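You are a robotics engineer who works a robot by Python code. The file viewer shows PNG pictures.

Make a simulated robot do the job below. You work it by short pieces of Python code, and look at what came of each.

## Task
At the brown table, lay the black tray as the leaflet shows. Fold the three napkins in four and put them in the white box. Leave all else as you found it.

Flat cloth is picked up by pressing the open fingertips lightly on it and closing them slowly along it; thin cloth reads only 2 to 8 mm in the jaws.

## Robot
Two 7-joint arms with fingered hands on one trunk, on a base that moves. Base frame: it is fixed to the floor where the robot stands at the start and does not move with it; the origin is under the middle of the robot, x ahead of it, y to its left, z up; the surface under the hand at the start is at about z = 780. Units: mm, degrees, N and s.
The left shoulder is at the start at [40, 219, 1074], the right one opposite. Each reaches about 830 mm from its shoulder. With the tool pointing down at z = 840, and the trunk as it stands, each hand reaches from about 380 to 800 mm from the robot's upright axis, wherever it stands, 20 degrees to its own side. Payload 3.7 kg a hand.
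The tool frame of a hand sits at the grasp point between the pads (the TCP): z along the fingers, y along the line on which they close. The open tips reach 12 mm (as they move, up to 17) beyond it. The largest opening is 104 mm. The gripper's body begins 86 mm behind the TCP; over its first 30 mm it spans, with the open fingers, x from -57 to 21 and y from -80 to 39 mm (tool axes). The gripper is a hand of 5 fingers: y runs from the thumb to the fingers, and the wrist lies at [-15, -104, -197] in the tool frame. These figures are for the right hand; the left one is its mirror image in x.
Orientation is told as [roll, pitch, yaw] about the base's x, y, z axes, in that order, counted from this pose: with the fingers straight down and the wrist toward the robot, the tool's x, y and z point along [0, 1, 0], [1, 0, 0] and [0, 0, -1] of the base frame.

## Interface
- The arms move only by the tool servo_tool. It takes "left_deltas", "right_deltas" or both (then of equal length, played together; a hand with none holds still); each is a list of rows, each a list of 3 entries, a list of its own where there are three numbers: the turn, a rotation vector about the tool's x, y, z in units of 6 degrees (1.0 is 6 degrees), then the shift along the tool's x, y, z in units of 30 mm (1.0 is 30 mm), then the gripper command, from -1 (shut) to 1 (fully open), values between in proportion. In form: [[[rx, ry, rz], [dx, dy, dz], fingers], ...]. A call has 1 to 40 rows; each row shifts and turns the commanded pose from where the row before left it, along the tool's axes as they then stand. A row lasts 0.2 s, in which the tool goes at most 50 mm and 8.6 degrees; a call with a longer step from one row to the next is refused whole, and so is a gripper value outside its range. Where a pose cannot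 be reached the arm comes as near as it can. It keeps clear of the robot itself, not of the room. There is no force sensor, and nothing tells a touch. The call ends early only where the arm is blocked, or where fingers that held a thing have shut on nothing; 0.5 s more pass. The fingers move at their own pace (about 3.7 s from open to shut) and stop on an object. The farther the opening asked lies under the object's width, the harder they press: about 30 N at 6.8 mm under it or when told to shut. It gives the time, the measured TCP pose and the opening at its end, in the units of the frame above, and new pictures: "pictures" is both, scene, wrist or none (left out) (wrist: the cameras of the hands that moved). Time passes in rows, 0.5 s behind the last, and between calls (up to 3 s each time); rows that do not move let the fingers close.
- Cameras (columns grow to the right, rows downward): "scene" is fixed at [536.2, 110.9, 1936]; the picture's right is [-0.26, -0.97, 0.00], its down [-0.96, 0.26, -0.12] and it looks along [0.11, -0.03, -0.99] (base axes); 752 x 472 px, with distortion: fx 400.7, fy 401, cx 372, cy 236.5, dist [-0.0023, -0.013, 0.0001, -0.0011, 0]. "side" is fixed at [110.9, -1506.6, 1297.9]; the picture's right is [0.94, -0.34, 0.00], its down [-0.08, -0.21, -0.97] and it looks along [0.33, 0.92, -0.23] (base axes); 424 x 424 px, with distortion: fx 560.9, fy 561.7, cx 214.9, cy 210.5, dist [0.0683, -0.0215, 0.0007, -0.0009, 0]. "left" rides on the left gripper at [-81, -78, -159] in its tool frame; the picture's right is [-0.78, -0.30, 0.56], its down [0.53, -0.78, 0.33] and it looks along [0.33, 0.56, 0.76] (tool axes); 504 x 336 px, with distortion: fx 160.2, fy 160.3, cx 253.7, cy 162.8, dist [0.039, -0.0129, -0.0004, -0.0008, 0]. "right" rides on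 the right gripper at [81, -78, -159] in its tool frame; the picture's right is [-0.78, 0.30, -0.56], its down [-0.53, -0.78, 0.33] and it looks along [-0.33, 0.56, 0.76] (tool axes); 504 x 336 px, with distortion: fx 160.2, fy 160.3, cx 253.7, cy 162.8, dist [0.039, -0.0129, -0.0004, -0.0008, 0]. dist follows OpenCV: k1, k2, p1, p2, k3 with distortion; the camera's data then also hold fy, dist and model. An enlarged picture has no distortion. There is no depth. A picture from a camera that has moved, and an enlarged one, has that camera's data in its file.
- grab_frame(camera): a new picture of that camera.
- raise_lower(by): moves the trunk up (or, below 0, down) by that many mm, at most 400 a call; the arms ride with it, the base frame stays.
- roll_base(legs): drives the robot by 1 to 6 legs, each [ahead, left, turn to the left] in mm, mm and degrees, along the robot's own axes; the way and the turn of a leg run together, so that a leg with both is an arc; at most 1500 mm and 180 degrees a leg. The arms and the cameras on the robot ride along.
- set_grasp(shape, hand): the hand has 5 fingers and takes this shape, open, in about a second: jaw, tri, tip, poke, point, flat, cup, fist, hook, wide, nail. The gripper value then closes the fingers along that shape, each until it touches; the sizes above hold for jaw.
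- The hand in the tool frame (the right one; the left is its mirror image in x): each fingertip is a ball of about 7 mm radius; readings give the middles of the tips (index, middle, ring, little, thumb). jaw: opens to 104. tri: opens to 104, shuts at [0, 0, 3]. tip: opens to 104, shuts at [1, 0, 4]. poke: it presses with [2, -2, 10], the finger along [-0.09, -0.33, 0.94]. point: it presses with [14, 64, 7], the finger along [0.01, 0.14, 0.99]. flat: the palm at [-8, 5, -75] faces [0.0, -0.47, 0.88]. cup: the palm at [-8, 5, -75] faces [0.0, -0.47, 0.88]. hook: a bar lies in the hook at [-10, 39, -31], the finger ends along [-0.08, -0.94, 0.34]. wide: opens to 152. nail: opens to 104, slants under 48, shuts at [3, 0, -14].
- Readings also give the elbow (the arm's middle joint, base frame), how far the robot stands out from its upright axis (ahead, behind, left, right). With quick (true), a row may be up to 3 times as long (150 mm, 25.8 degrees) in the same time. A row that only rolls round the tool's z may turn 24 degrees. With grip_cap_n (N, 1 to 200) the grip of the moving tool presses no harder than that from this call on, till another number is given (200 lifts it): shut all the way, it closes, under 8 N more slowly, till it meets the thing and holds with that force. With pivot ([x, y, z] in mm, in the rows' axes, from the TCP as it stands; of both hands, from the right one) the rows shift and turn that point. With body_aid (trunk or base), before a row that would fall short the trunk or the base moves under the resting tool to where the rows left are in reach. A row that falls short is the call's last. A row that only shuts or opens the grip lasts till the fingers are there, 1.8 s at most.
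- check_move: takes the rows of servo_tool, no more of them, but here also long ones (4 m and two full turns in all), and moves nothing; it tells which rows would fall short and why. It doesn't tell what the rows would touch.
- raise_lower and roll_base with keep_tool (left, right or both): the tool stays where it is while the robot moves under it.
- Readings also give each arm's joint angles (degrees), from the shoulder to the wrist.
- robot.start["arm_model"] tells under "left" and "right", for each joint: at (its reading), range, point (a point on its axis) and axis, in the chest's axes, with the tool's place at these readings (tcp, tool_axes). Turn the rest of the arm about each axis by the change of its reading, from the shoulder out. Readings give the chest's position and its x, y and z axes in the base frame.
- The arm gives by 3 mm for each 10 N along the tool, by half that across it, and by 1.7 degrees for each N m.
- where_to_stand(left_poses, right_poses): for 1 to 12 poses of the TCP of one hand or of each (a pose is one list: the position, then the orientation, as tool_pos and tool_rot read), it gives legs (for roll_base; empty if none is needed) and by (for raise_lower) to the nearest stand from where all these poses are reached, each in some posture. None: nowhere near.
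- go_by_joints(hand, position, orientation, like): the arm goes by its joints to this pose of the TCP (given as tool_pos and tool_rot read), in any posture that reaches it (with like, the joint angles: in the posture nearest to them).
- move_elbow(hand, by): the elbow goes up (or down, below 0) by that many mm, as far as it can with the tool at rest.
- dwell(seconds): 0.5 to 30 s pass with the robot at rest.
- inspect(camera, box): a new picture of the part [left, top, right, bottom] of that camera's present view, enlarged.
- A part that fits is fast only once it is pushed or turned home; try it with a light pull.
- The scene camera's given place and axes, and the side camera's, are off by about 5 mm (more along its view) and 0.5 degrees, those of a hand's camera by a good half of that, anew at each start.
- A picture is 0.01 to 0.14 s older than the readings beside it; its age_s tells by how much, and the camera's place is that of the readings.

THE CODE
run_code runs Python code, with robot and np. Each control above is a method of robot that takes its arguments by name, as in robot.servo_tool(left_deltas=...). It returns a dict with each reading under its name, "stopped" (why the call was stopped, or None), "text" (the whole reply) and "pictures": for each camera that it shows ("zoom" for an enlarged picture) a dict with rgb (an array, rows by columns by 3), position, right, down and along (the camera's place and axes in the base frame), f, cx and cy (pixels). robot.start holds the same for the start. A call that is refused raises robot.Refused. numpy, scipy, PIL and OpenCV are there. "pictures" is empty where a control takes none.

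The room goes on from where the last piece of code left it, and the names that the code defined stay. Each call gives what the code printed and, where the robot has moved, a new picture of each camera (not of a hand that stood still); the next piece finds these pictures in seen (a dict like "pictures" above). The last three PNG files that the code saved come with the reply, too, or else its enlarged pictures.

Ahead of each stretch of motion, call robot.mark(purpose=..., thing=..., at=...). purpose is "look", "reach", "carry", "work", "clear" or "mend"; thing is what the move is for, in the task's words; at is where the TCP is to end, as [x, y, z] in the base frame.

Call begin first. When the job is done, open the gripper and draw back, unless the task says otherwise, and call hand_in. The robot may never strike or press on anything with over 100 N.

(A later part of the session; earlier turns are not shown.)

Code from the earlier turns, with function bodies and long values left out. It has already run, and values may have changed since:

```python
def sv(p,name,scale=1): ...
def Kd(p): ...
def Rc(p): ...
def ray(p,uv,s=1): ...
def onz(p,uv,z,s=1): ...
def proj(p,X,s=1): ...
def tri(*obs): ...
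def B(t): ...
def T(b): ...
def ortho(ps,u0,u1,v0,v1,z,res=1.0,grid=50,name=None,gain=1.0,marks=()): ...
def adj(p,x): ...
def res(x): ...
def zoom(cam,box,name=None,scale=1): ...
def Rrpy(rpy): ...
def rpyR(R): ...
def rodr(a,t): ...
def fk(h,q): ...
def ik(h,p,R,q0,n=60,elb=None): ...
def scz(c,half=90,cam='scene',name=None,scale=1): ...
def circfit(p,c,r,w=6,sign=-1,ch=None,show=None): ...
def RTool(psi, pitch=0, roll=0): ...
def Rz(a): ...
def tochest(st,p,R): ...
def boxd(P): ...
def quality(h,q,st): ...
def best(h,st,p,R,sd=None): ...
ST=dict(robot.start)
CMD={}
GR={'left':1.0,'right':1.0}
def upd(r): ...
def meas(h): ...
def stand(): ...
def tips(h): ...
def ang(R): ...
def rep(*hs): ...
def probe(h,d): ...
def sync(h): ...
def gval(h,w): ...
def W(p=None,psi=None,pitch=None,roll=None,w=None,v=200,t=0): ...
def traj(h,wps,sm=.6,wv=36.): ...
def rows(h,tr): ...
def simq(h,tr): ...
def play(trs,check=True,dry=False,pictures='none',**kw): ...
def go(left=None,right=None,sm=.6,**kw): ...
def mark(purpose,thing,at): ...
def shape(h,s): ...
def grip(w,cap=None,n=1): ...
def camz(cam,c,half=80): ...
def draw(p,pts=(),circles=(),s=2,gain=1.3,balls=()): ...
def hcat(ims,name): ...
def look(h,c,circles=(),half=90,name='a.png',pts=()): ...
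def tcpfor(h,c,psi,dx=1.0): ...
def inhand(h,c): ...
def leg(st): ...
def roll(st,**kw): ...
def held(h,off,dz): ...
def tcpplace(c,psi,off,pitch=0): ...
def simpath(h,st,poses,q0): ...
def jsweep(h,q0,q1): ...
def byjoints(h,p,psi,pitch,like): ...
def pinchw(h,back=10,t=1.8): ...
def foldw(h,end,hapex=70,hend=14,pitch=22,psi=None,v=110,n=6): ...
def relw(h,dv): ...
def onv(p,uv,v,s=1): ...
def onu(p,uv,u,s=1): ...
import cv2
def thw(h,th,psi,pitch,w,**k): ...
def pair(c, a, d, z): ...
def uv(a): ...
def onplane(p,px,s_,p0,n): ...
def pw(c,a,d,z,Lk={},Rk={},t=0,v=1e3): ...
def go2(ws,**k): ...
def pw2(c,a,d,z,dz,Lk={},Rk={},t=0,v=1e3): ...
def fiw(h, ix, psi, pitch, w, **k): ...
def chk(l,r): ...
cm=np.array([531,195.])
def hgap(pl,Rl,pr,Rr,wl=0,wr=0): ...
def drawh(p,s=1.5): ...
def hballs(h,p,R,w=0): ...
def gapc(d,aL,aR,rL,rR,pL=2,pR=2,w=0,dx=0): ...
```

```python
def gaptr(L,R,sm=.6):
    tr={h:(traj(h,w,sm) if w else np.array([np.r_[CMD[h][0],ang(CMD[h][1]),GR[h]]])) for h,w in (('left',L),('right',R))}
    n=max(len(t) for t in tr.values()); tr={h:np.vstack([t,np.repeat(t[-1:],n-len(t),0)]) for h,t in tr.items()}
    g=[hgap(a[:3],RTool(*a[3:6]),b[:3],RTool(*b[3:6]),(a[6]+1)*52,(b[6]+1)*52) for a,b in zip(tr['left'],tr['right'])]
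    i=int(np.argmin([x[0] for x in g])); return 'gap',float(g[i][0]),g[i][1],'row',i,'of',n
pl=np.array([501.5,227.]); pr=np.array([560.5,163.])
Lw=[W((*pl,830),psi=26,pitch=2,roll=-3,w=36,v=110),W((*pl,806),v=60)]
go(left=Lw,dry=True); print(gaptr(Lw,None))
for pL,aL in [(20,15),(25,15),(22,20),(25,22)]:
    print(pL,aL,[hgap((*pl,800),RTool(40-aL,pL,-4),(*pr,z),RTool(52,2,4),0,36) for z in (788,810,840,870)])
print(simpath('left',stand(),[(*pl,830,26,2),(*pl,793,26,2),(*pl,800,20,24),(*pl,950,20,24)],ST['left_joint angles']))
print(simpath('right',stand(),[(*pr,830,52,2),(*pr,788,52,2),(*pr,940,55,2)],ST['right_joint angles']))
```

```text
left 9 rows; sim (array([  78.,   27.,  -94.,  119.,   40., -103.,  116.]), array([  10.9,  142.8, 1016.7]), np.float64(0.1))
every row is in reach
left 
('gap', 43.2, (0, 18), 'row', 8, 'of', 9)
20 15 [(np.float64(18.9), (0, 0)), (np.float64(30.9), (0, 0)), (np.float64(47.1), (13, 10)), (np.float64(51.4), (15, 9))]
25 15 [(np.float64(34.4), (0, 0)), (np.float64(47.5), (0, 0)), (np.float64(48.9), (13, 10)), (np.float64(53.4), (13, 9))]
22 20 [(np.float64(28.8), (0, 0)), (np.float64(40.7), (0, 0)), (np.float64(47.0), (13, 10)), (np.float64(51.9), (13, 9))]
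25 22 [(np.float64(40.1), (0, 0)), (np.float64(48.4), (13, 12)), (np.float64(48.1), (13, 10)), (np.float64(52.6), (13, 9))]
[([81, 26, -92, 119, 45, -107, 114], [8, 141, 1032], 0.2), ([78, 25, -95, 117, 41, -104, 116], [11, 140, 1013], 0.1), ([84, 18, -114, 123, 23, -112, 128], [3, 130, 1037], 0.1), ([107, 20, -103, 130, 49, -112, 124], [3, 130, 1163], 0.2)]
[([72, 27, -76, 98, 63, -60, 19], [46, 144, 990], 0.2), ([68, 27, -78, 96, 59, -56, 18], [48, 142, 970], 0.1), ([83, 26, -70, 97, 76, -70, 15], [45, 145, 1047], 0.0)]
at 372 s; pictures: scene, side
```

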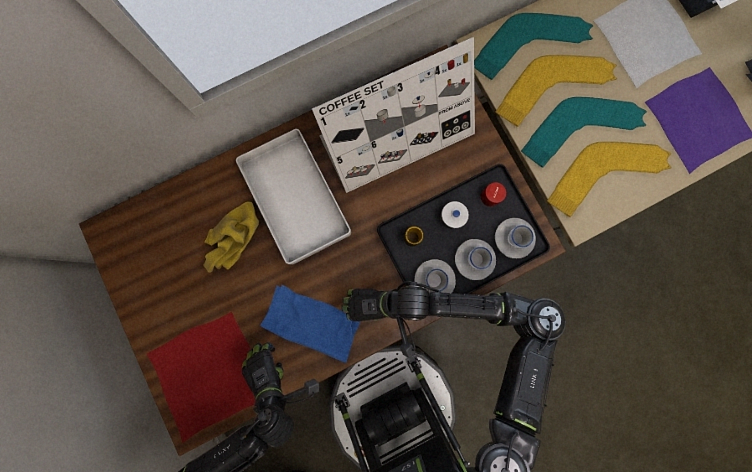

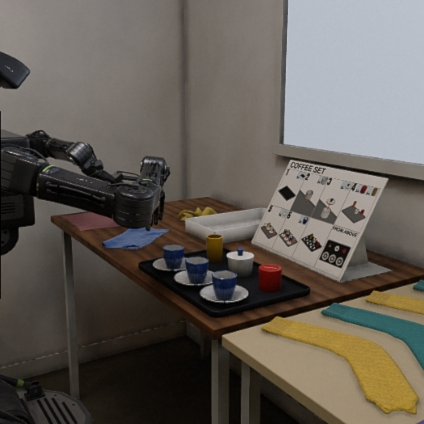

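```python
for pL,aL in [(-15,15),(-20,15),(-18,20),(-20,22)]:
    print(pL,aL,[hgap((*pl,800),RTool(40-aL,pL,-4),(*pr,z),RTool(52,2,4),0,36)[0] for z in (788,810,840,870)])
print(simpath('left',stand(),[(*pl,830,26,2),(*pl,793,26,2),(*pl,800,20,-18),(*pl,950,20,-14)],ST['left_joint angles']))
Lw=[W((*pl,830),psi=26,pitch=2,roll=-2,w=36,v=110),W((*pl,808),v=60)]
go(left=Lw,sm=.4)
rep('left'); tp=tips('left'); print(np.round(tp,1))
c=camz('left',(*pl,790),75); sv(draw(c,balls=tp,pts=[(t[0],t[1],793) for t in tp]),'a.png')
```

```text
-15 15 [np.float64(19.1), np.float64(6.7), np.float64(6.3), np.float64(7.4)]
-20 15 [np.float64(27.2), np.float64(17.8), np.float64(6.3), np.float64(1.3)]
-18 20 [np.float64(23.4), np.float64(11.5), np.float64(9.8), np.float64(8.5)]
-20 22 [np.float64(26.8), np.float64(15.0), np.float64(12.3), np.float64(7.7)]
[([81, 26, -92, 119, 45, -107, 114], [8, 141, 1032], 0.2), ([78, 25, -95, 117, 41, -104, 116], [11, 140, 1013], 0.1), ([78, 30, -87, 108, 61, -93, 97], [22, 148, 1021], 0.0), ([93, 29, -77, 110, 74, -107, 96], [8, 147, 1099], 0.0)]
left at [501.6 227.2 807.3] psi,pitch,roll [25.9  2.2 -2. ] cmd-meas [-0.1 -0.2  0.7] w 35.4 q [78, 26, -93, 119, 41, -105, 116] elbow [ 389.  492. 1018.]
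t 373.9 stand [  61.9  150.3   -0.2 1077.6]
[[527.3 232.4 804.2]
 [519.1 248.  803.9]
 [511.6 262.4 807.1]
 [506.6 278.5 819.2]
 [479.6 217.1 803. ]]
at 374 s; pictures: scene, left, side, a.png
```

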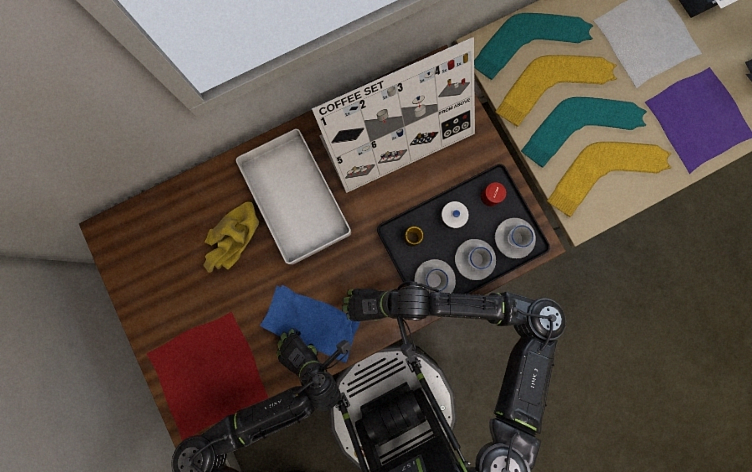

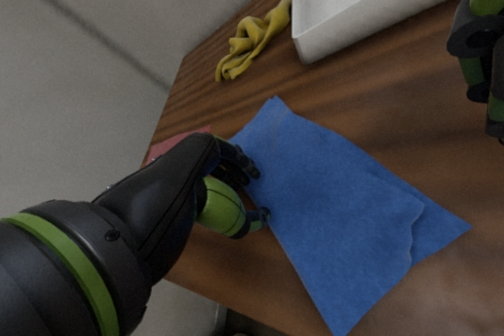

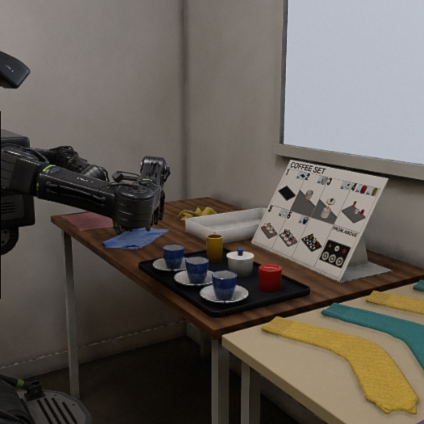

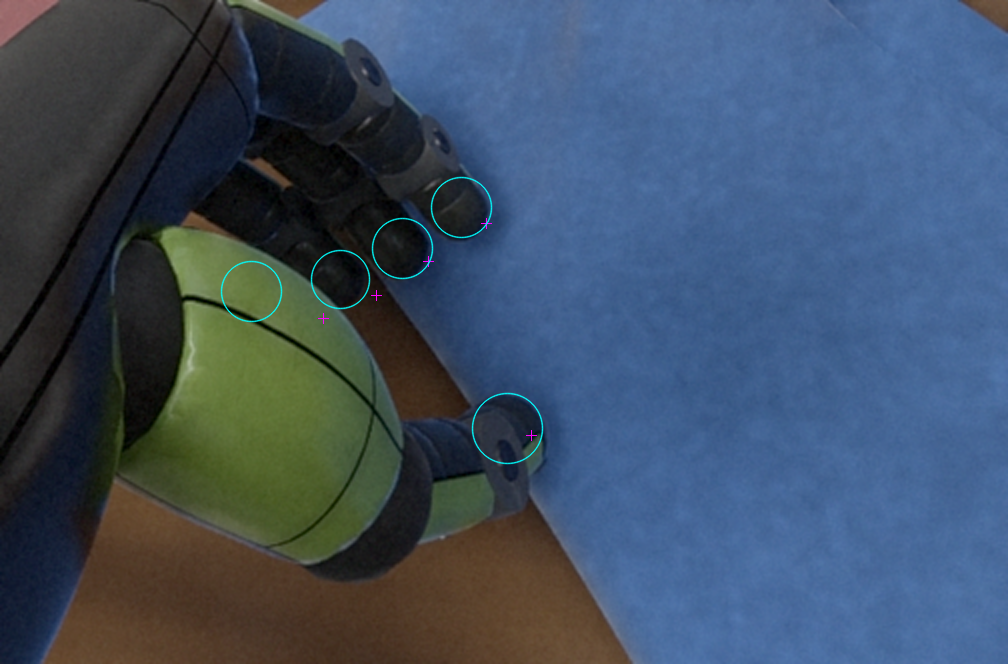

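```python
go(left=[W((*pl,793.5),v=30),W(t=.2),W((*pl,793),w=0,t=1.9),W(t=.4)],sm=.2,grip_cap_n=14)
rep('left'); tp=tips('left'); print(np.round(tp,1))
c=camz('left',(*pl,790),90); c2=camz('right',(530,195,790),100); hcat([draw(c,s=1.8),draw(c2,s=1.8)],'a.png')
for pL,aL,rl in [(2,20,20),(10,20,15),(12,22,12),(8,25,15),(14,20,10)]:
    print(pL,aL,rl,[float(hgap((*pl,802),RTool(40-aL,pL,-rl),(*pr,z),RTool(53,2,4),0,36)[0]) for z in (788,810,840,870)],simq('left',traj('left',[W((*pl,802),40-aL,pL,-rl)])))
```

```text
left at [501.4 226.8 794.2] psi,pitch,roll [25.8  2.2 -2. ] cmd-meas [ 0.1  0.2 -1.2] w 0.0 q [78, 26, -96, 119, 40, -103, 117] elbow [ 389.  491. 1014.]
t 378.8 stand [  61.9  150.3   -0.2 1076.7]
[[508.9 222.5 789.7]
 [497.2 236.3 789.8]
 [488.4 251.8 791.9]
 [483.2 266.4 805.5]
 [500.3 225.9 790.9]]
2 20 20 [14.8, 7.8, 13.5, 32.4] (array([ 74.,  40., -95., 128.,  28., -84., 120.]), array([  13.3,  142.7, 1006.4]), np.float64(0.1))
10 20 15 [6.2, 6.6, 21.4, 44.7] (array([  76.,   35., -100.,  129.,   21.,  -93.,  121.]), array([  12.9,  142.2, 1008.7]), np.float64(0.1))
12 22 12 [7.5, 10.7, 27.5, 51.4] (array([  77.,   34., -102.,  128.,   21.,  -95.,  120.]), array([  12.8,  142.1, 1012.3]), np.float64(0.1))
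8 25 15 [12.2, 10.8, 22.9, 44.4] (array([ 76.,  38., -99., 129.,  23., -87., 116.]), array([  13.1,  142.5, 1013. ]), np.float64(0.1))
14 20 10 [6.1, 12.0, 31.1, 51.5] (array([  77.,   30., -103.,  127.,   21., -100.,  121.]), array([  12.5,  141.8, 1011.9]), np.float64(0.1))
at 379 s; pictures: scene, left, side, a.png
```

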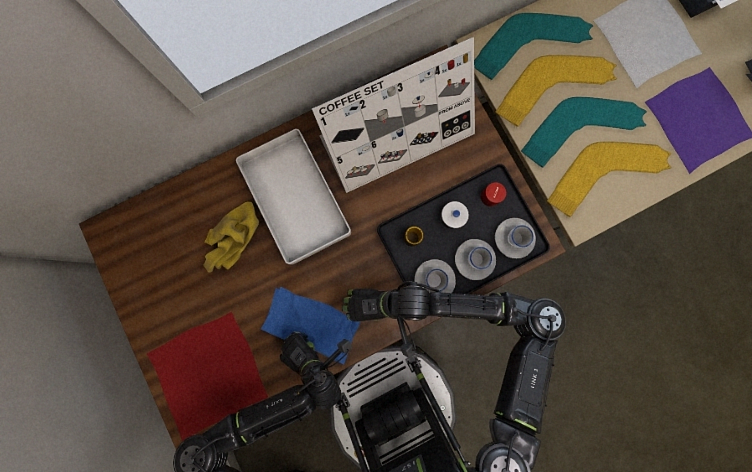

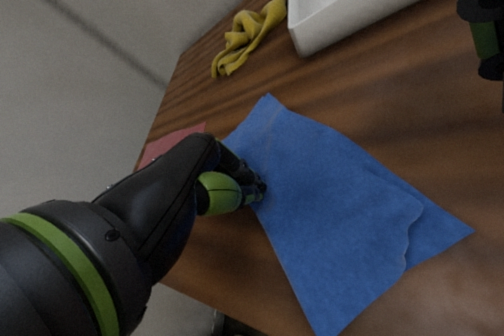

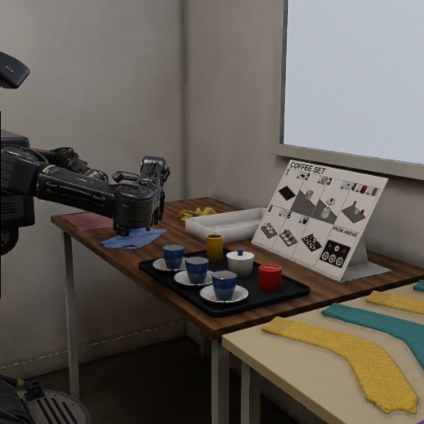

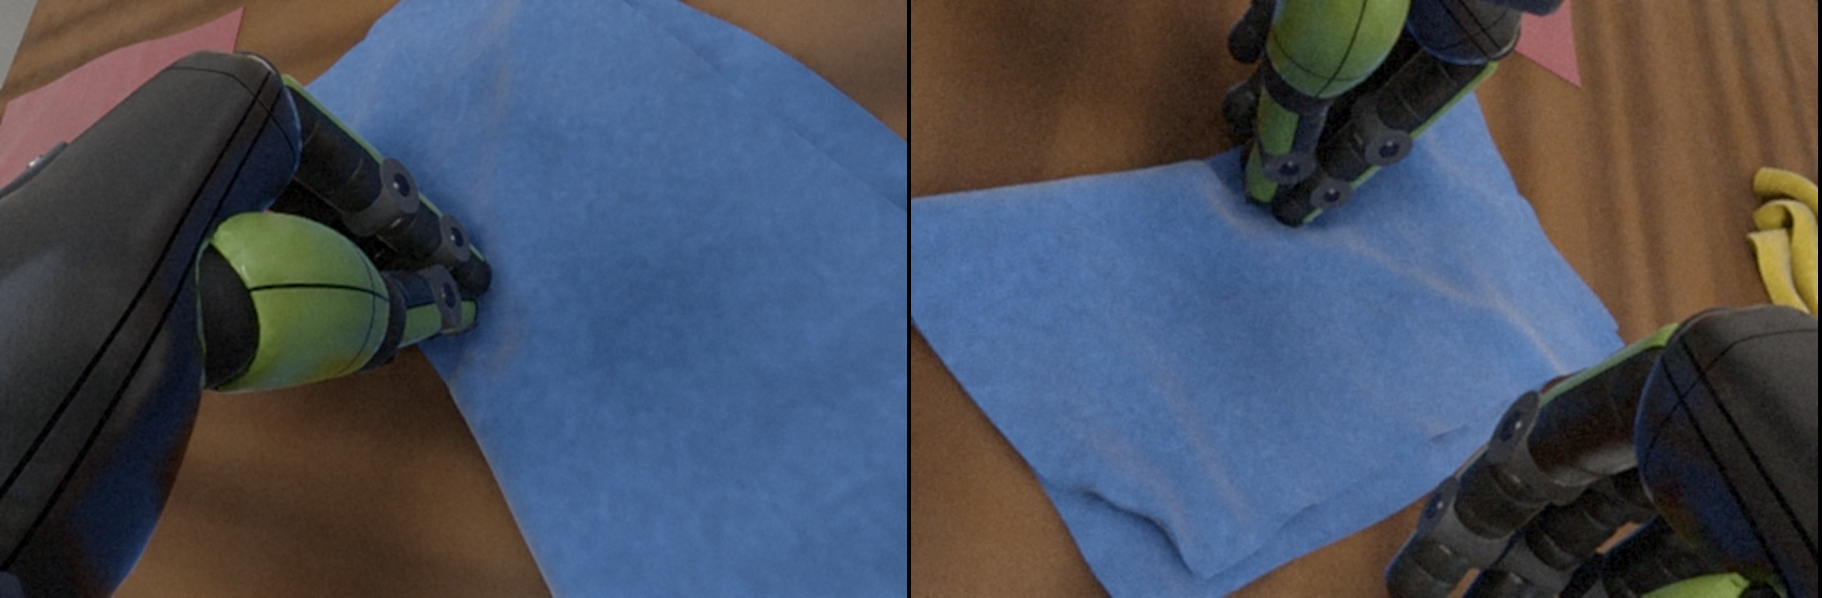

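```python
mark('mend','blue napkin',(*pl,791))
pl=np.array([503,225.5])
go(left=[W((*pl,806),v=40),W(w=36,pitch=3.5,roll=0,t=1.3),W((*pl,790.5),v=30),W(t=.2)],sm=.2)
rep('left'); tp=tips('left'); print(np.round(tp,1))
c=camz('left',(*pl,790),90); c2=camz('right',(520,205,790),80); hcat([draw(c,s=1.8),draw(c2,s=1.8)],'a.png')
```

```text
left at [502.9 224.  795. ] psi,pitch,roll [26.   3.5 -0.2] cmd-meas [ 0.1  1.5 -4.5] w 35.4 q [78, 24, -96, 117, 40, -105, 117] elbow [ 392.  480. 1013.]
t 381.5 stand [  61.9  150.3   -0.2 1076.8]
[[528.7 229.7 792.9]
 [520.3 244.4 793.2]
 [514.  260.8 796.6]
 [507.5 274.1 808.7]
 [480.2 214.  790.7]]
at 382 s; pictures: scene, left, side, a.png
```

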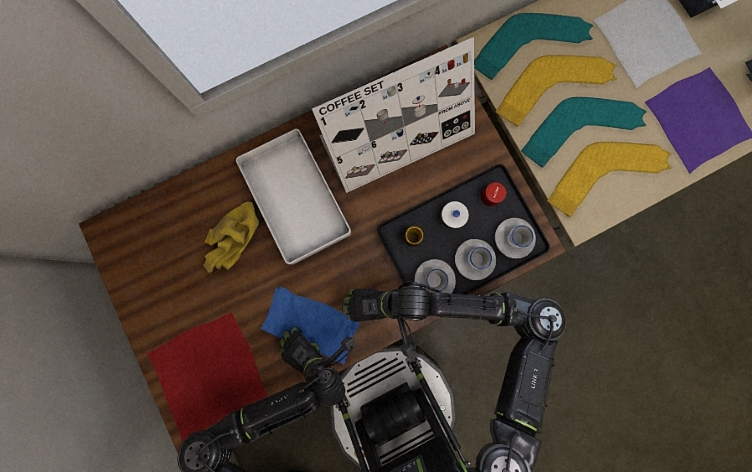

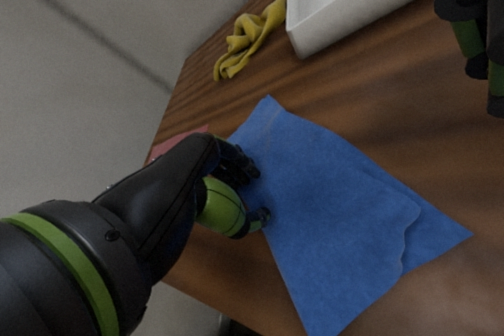

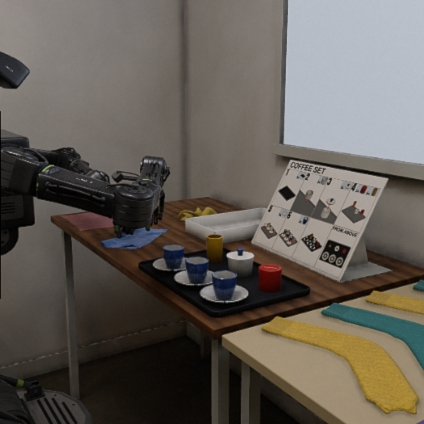

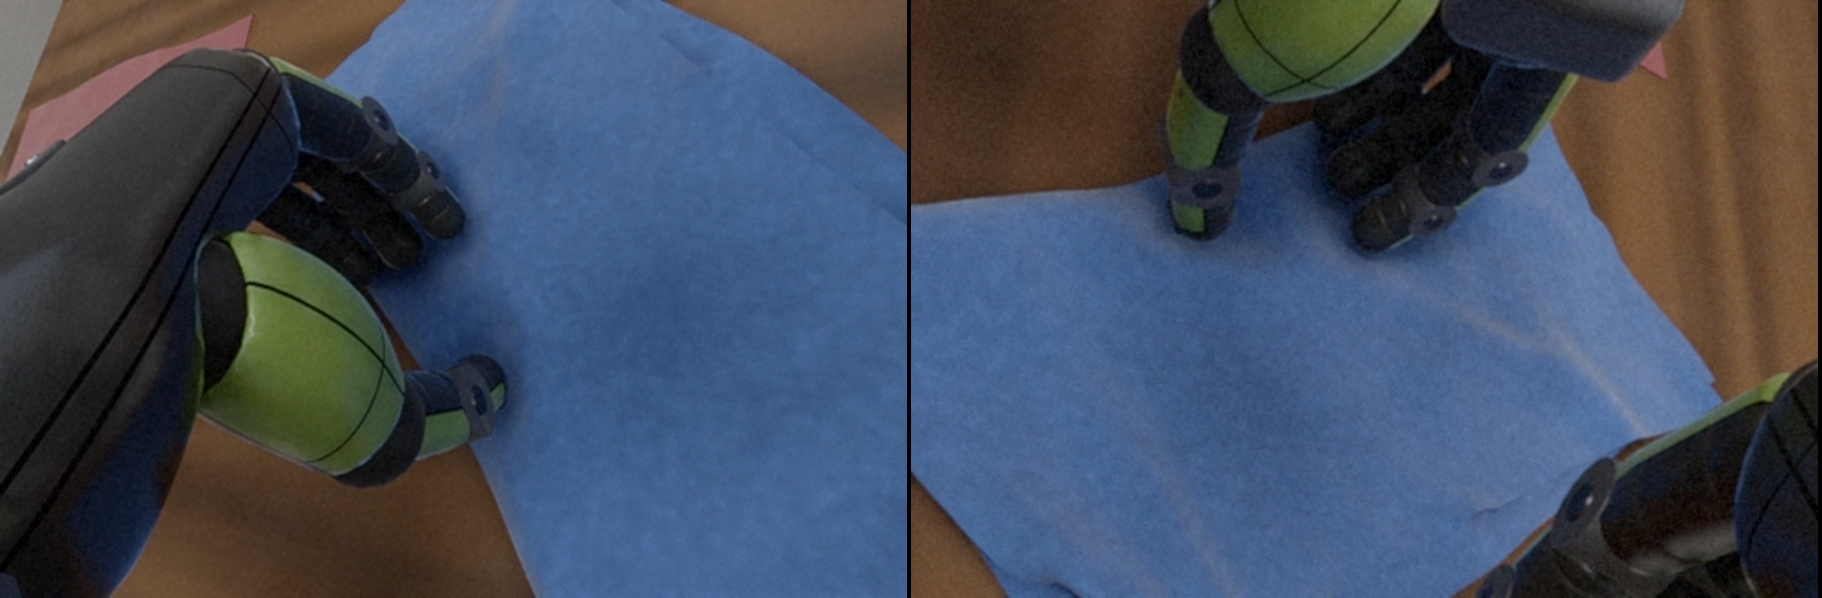

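```python
go(left=[W((*pl,790.5),pitch=-.3,t=.6),W(t=.2)],sm=.2)
rep('left'); print(np.round(tips('left'),1))
go(left=[W(w=16,t=1.4)],sm=.2,grip_cap_n=20)
rep('left'); tp=tips('left'); print(np.round(tp,1))
c=camz('left',(*pl,790),90); c2=camz('right',(520,205,790),80); hcat([draw(c,s=1.8),draw(c2,s=1.8)],'a.png')
```

```text
left at [504.2 225.  794.1] psi,pitch,roll [26.  -0.1 -0.3] cmd-meas [-1.2  0.5 -3.6] w 35.4 q [78, 26, -94, 116, 43, -103, 114] elbow [ 390.  487. 1013.]
t 382.7 stand [  61.9  150.3   -0.2 1076.7]
[[529.9 230.6 790.4]
 [521.5 245.3 790.7]
 [515.4 261.9 794. ]
 [509.6 275.5 806. ]
 [480.1 212.4 791.5]]
left at [503.9 225.  793.5] psi,pitch,roll [26.  -0.1 -0.2] cmd-meas [-0.9  0.5 -3. ] w 15.4 q [78, 26, -94, 116, 43, -103, 114] elbow [ 390.  487. 1013.]
t 385.3 stand [  61.9  150.3   -0.2 1076.7]
[[518.3 225.4 790.7]
 [511.9 241.1 790.1]
 [505.4 256.1 793.4]
 [500.9 271.4 805.8]
 [492.8 219.7 791.2]]
at 386 s; pictures: scene, left, side, a.png
```

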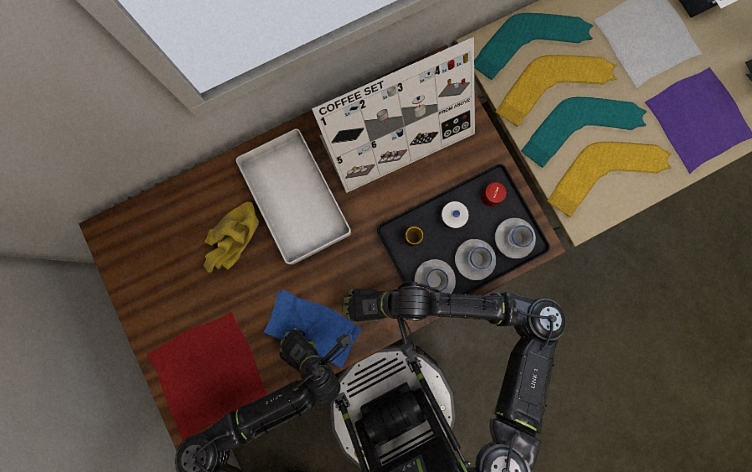

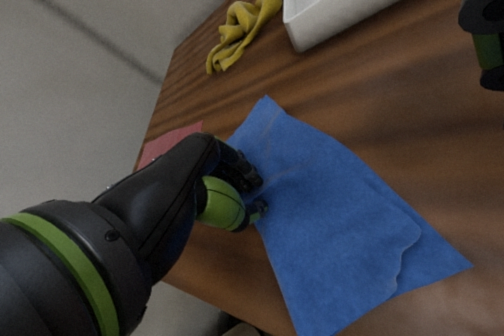

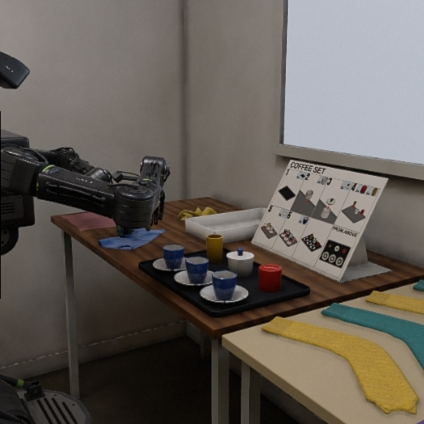

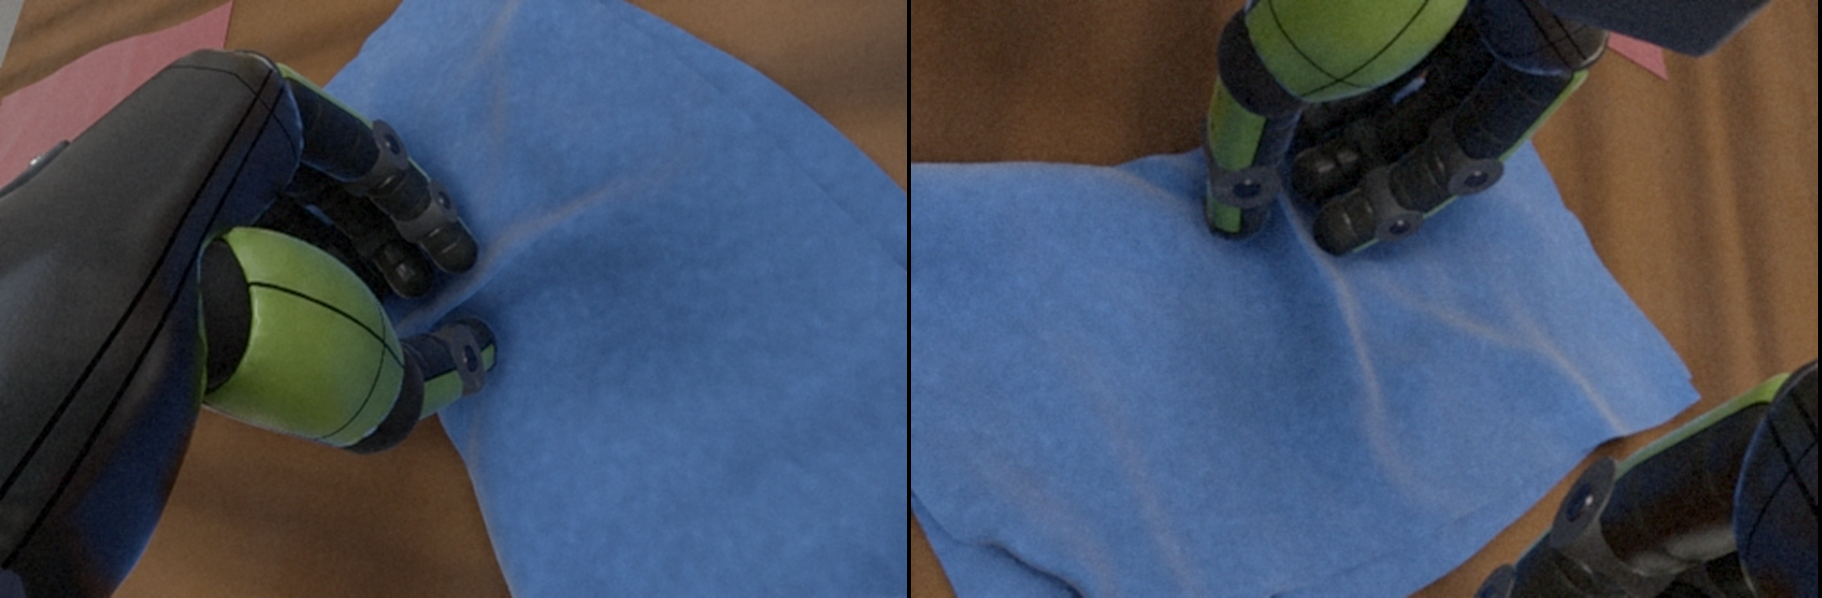

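```python
go(left=[W((*pl,791),w=0,t=.9),W(t=.5)],sm=.2,grip_cap_n=14)
rep('left'); print(np.round(tips('left'),1))
go(left=[W((*pl,800),t=.4),W((*pl,806),psi=16,pitch=0,roll=-22,t=.9)],sm=.3)
rep('left'); print(np.round(tips('left'),1))
c=camz('left',(525,200,790),110); c2=camz('right',(530,195,790),100); hcat([draw(c,s=1.8),draw(c2,s=1.8)],'a.png')
nb=scz((540,200,790),200); ortho(nb,370,730,0,380,786,.45,grid=20,name='b.png',gain=1.3)
```

```text
left at [504.3 225.1 793.5] psi,pitch,roll [26.  -0.1 -0.3] cmd-meas [-1.3  0.4 -2.5] w 6.8 q [78, 26, -94, 116, 43, -103, 114] elbow [ 390.  487. 1013.]
t 387.7 stand [  61.9  150.3   -0.2 1076.7]
[[514.8 223.4 790.7]
 [507.3 238.9 790.6]
 [497.  253.1 792.4]
 [491.9 266.3 805.4]
 [499.5 221.9 792.3]]
left at [503.  226.5 805.6] psi,pitch,roll [ 15.9  -0.  -22. ] cmd-meas [-0.  -1.   0.4] w 4.6 q [73, 44, -92, 128, 30, -78, 115] elbow [ 335.  572. 1005.]
t 389.6 stand [  61.9  150.3   -0.2 1076.5]
[[513.7 221.9 803.6]
 [508.4 237.4 799.3]
 [499.9 252.4 794.6]
 [497.2 270.5 800.7]
 [498.5 223.8 805. ]]
at 390 s; pictures: scene, left, side, a.png, b.png
```

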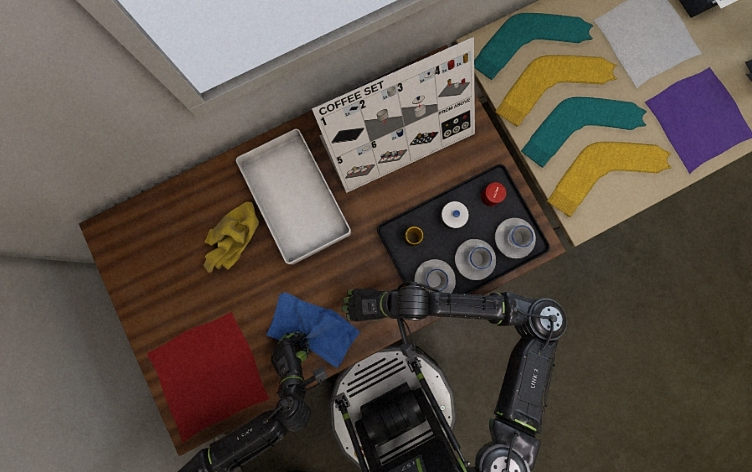

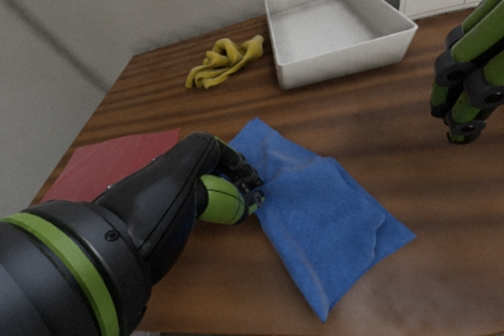

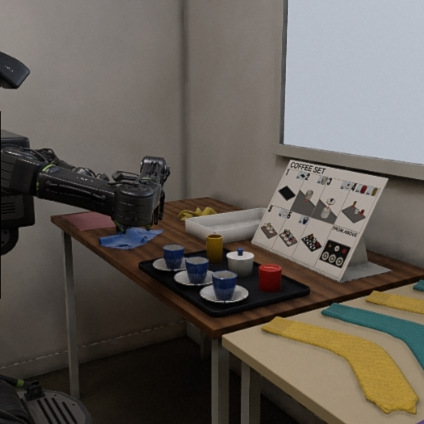

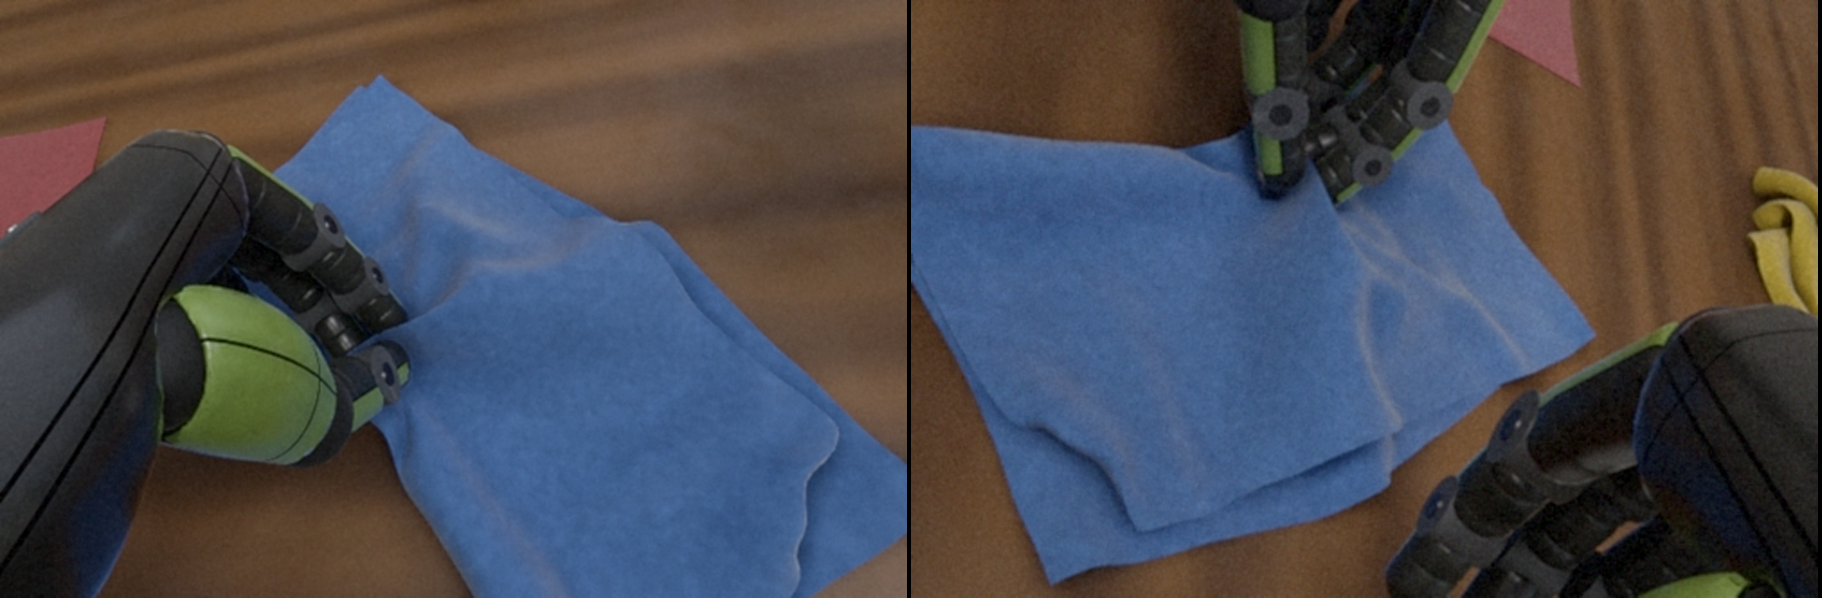

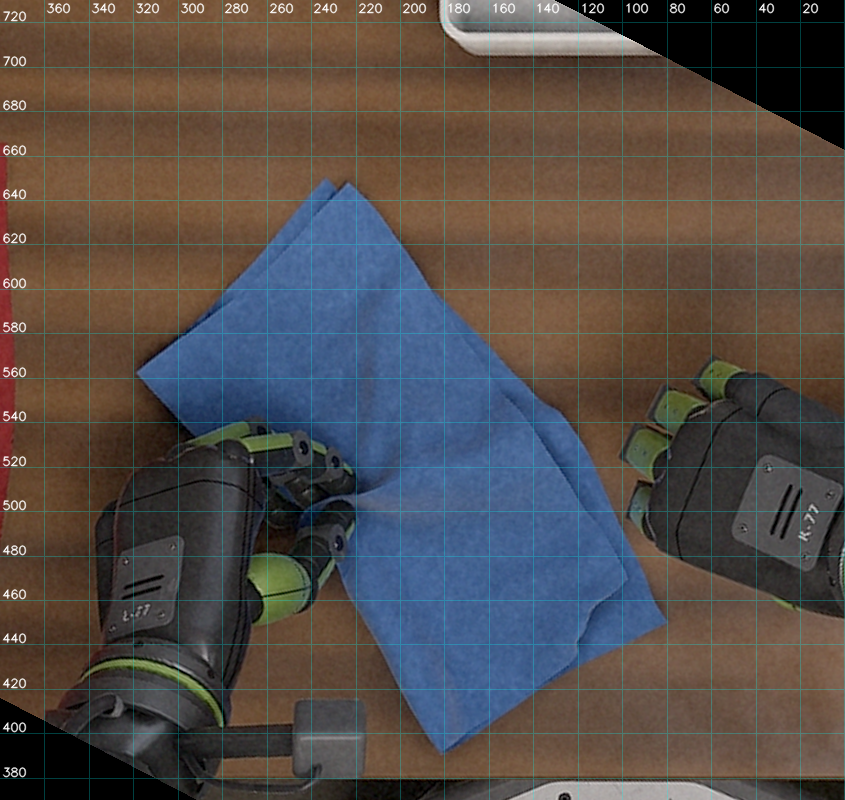

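```python
pr=np.array([549.6,161.7])
Rw=[W((565,125,835),psi=52,pitch=.5,roll=4,w=34,v=110),W((*pr,806),v=60)]
print(gaptr(None,Rw+[W((*pr,788))],.4))
for rl,aL in [(-22,24),(-26,28),(-26,34)]:
    print(rl,aL,gaptr([W((*pl,808),psi=40-aL,roll=rl)],Rw+[W((*pr,788))],.4))
for cfg in [(15,15,6,6,0,25),(20,15,8,6,0,24),(20,20,8,8,0,20),(20,15,10,6,-5,20),(15,20,6,8,-8,18)]: print(cfg,gapc(77,*cfg))
```

```text
('gap', 17.2, (0, 0), 'row', 10, 'of', 12)
-22 24 ('gap', 18.0, (0, 0), 'row', 9, 'of', 12)
-26 28 ('gap', 35.2, (13, 15), 'row', 11, 'of', 12)
-26 34 ('gap', 32.2, (13, 15), 'row', 11, 'of', 12)
(15, 15, 6, 6, 0, 25) (np.float64(37.3), (15, 13))
(20, 15, 8, 6, 0, 24) (np.float64(35.5), (13, 13))
(20, 20, 8, 8, 0, 20) (np.float64(33.9), (13, 13))
(20, 15, 10, 6, -5, 20) (np.float64(35.2), (13, 13))
(15, 20, 6, 8, -8, 18) (np.float64(34.5), (15, 13))
at 390 s; pictures: none, as the robot has not moved
```

```python
mark('reach','blue napkin',(*pr,788))
go(right=Rw,sm=.4)
rep('right'); tp=tips('right'); print(np.round(tp,1))
c=camz('left',(*pr,790),70); c2=camz('right',(*pr,790),70)
hcat([draw(c,s=1.8,pts=[(t[0],t[1],788) for t in tp]),draw(c2,s=1.8,pts=[(t[0],t[1],781) for t in tp])],'a.png')
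nb=scz((470,190,940),130); sv(drawh(nb,1.5),'b.png')
```

```text
right at [549.3 162.2 805.4] psi,pitch,roll [52.4  0.2  4.1] cmd-meas [ 0.3 -0.5  0.6] w 33.5 q [70, 28, -77, 98, 66, -58, 17] elbow [ 373. -200.  980.]
t 392.3 stand [  61.9  150.3   -0.2 1076.1]
[[558.9 184.8 802. ]
 [572.2 175.2 801.4]
 [586.2 163.8 803.4]
 [599.6 156.3 815.1]
 [533.7 142.4 801.6]]
at 392 s; pictures: scene, right, side, a.png, b.png
```

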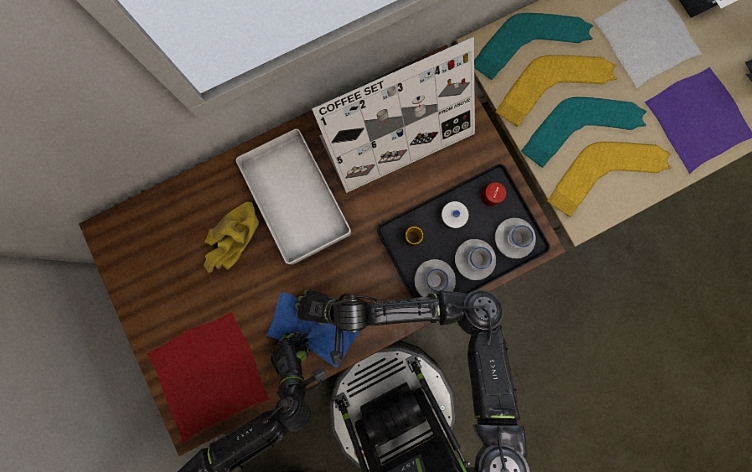

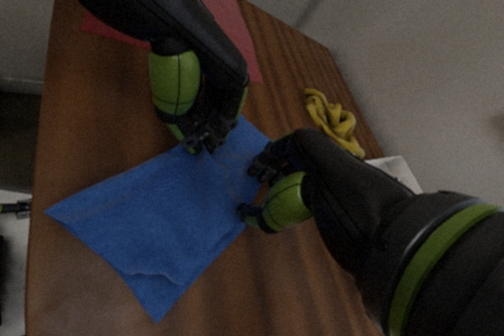

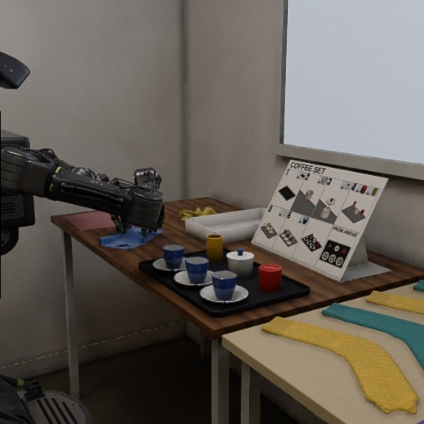

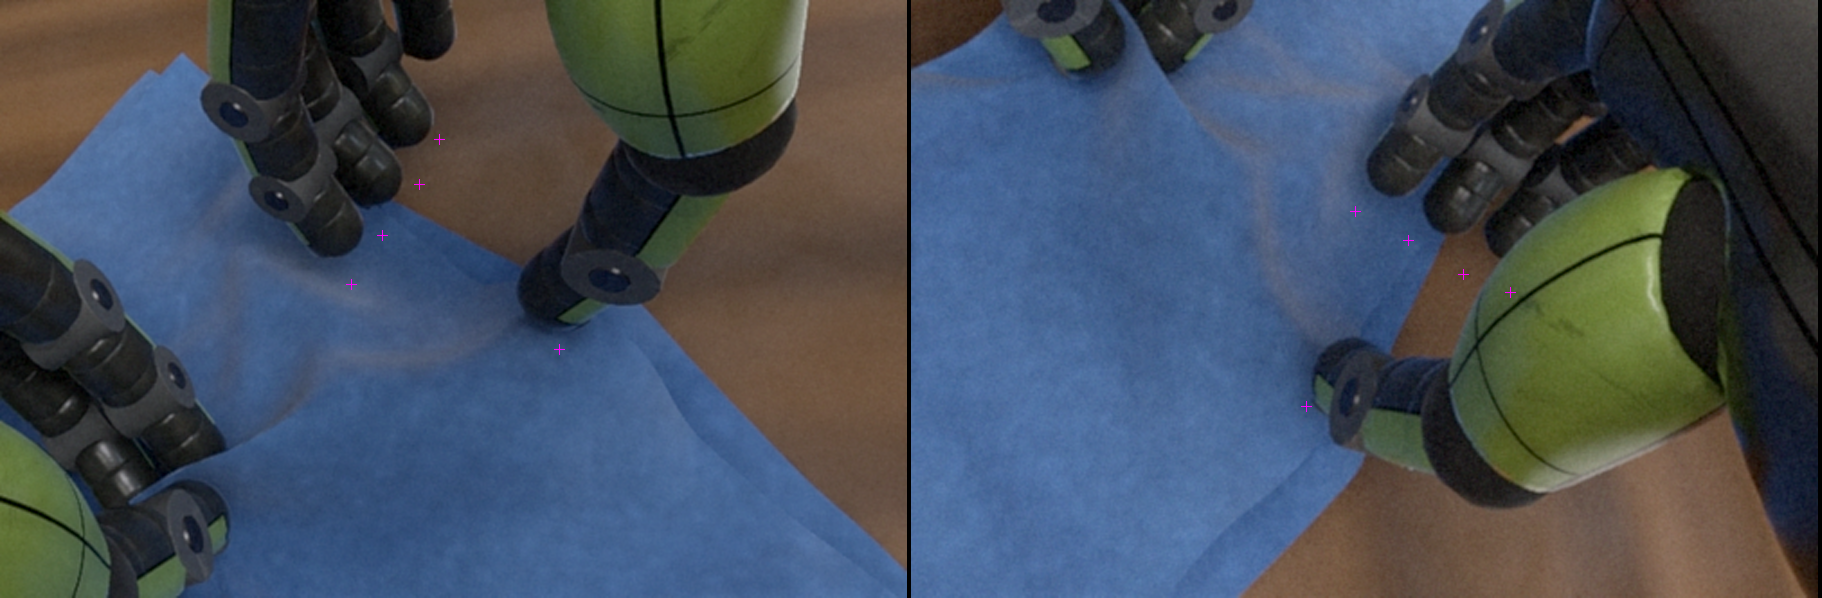

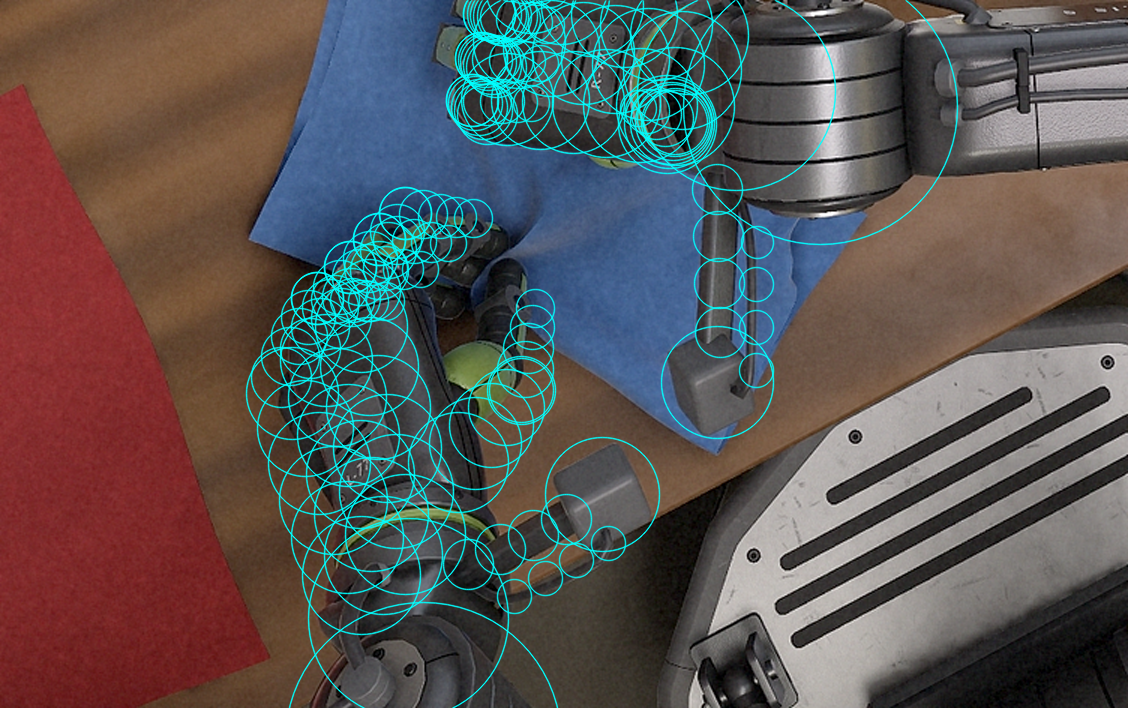

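```python
go(right=[W((*pr,786),v=30),W(t=.2)],sm=.2)
rep('right'); print(np.round(tips('right'),1))
go(right=[W(w=15,t=1.3)],sm=.2,grip_cap_n=20)
rep('right'); print(np.round(tips('right'),1))
c=camz('left',(*pr,790),70); c2=camz('right',(*pr,790),70)
hcat([draw(c,s=1.8),draw(c2,s=1.8)],'a.png')
```

```text
right at [550.1 162.9 789.3] psi,pitch,roll [51.9  0.5  4. ] cmd-meas [-0.5 -1.2 -3.3] w 34.0 q [68, 28, -77, 97, 64, -57, 17] elbow [ 370. -199.  971.]
t 393.6 stand [  61.9  150.3   -0.2 1076.2]
[[559.9 185.5 786. ]
 [573.3 175.  784.9]
 [587.  164.3 787.4]
 [600.3 156.6 799.2]
 [534.3 143.3 785.4]]
right at [550.  162.7 787.8] psi,pitch,roll [52.   0.6  4. ] cmd-meas [-0.4 -1.  -1.8] w 12.7 q [68, 28, -77, 97, 64, -57, 17] elbow [ 370. -200.  970.]
t 396.8 stand [  61.9  150.3   -0.2 1076.1]
[[552.3 175.4 785.5]
 [565.4 164.7 786. ]
 [577.  152.5 785. ]
 [591.  143.9 797.5]
 [546.2 159.2 787.3]]
at 397 s; pictures: scene, right, side, a.png
```

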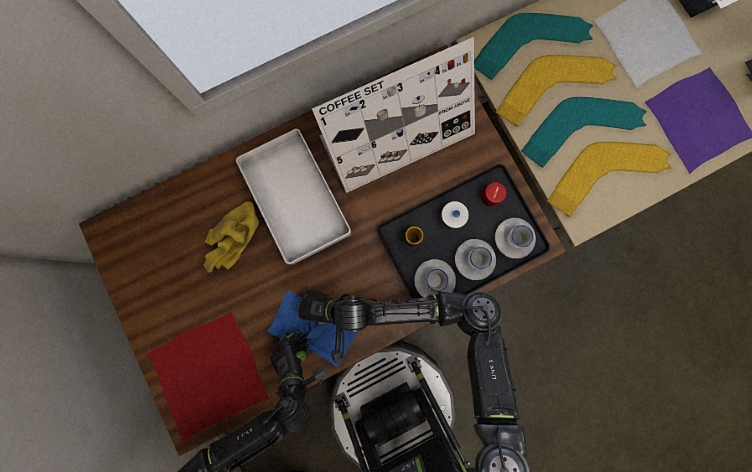

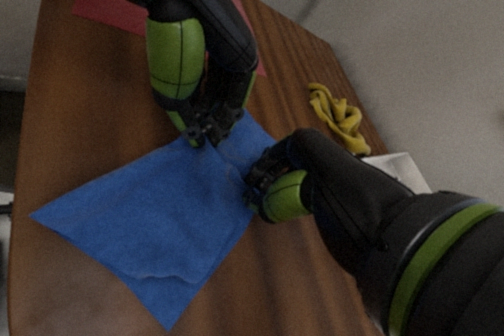

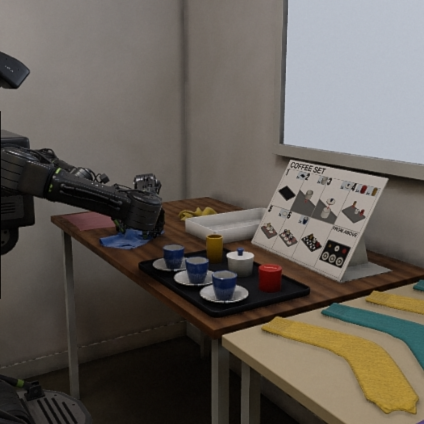

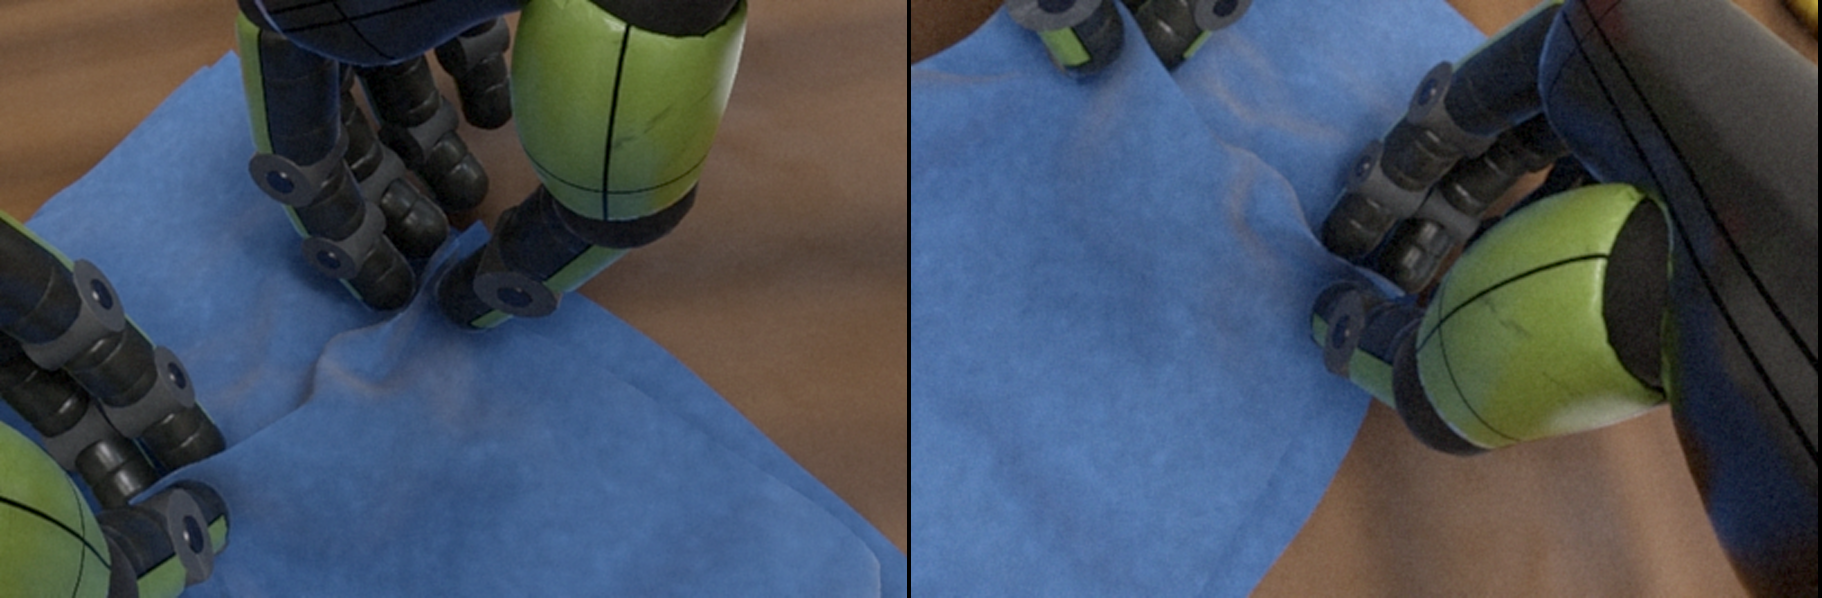

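```python
go(right=[W((*pr,786.5),w=0,t=.8),W(t=.5)],sm=.2,grip_cap_n=14)
rep('right')
cm=(pl+pr)/2; al=np.degrees(np.arctan2(*(pl-pr)[::-1])); print(cm,al,np.linalg.norm(pl-pr))
l,r=pair(cm,al,81,830)
Lw=[W(t=.3),W((*pl,816),t=.5),W(l,psi=18,pitch=0,roll=-8,t=1.0)]
Rw=[W((*pr,799),t=.4),W((*pr,809),pitch=10,t=.4),W(r,psi=55,pitch=22,roll=6,t=1.0)]
print(gaptr(Lw,Rw,.4)); go(left=Lw,right=Rw,dry=True)
```

```text
right at [549.9 162.5 788.1] psi,pitch,roll [51.9  0.6  4. ] cmd-meas [-0.3 -0.8 -1.6] w 6.5 q [68, 28, -77, 97, 64, -57, 17] elbow [ 370. -200.  970.]
t 399.0 stand [  61.9  150.3   -0.2 1076.1]
[526.3 193.6] 126.14467334678477 79.00632886041474
('gap', 17.9, (0, 0), 'row', 1, 'of', 11)
left 12 rows; sim (array([ 81.,  34., -91., 124.,  43., -94., 110.]), array([  15.8,  153.9, 1005.1]), np.float64(0.3))
right 12 rows; sim (array([ 60.,  38., -72., 105.,  64., -35.,  10.]), array([ 39.1, 142.6, 951.4]), np.float64(0.3))
every row is in reach
left
at 399 s; pictures: scene, right, side
```

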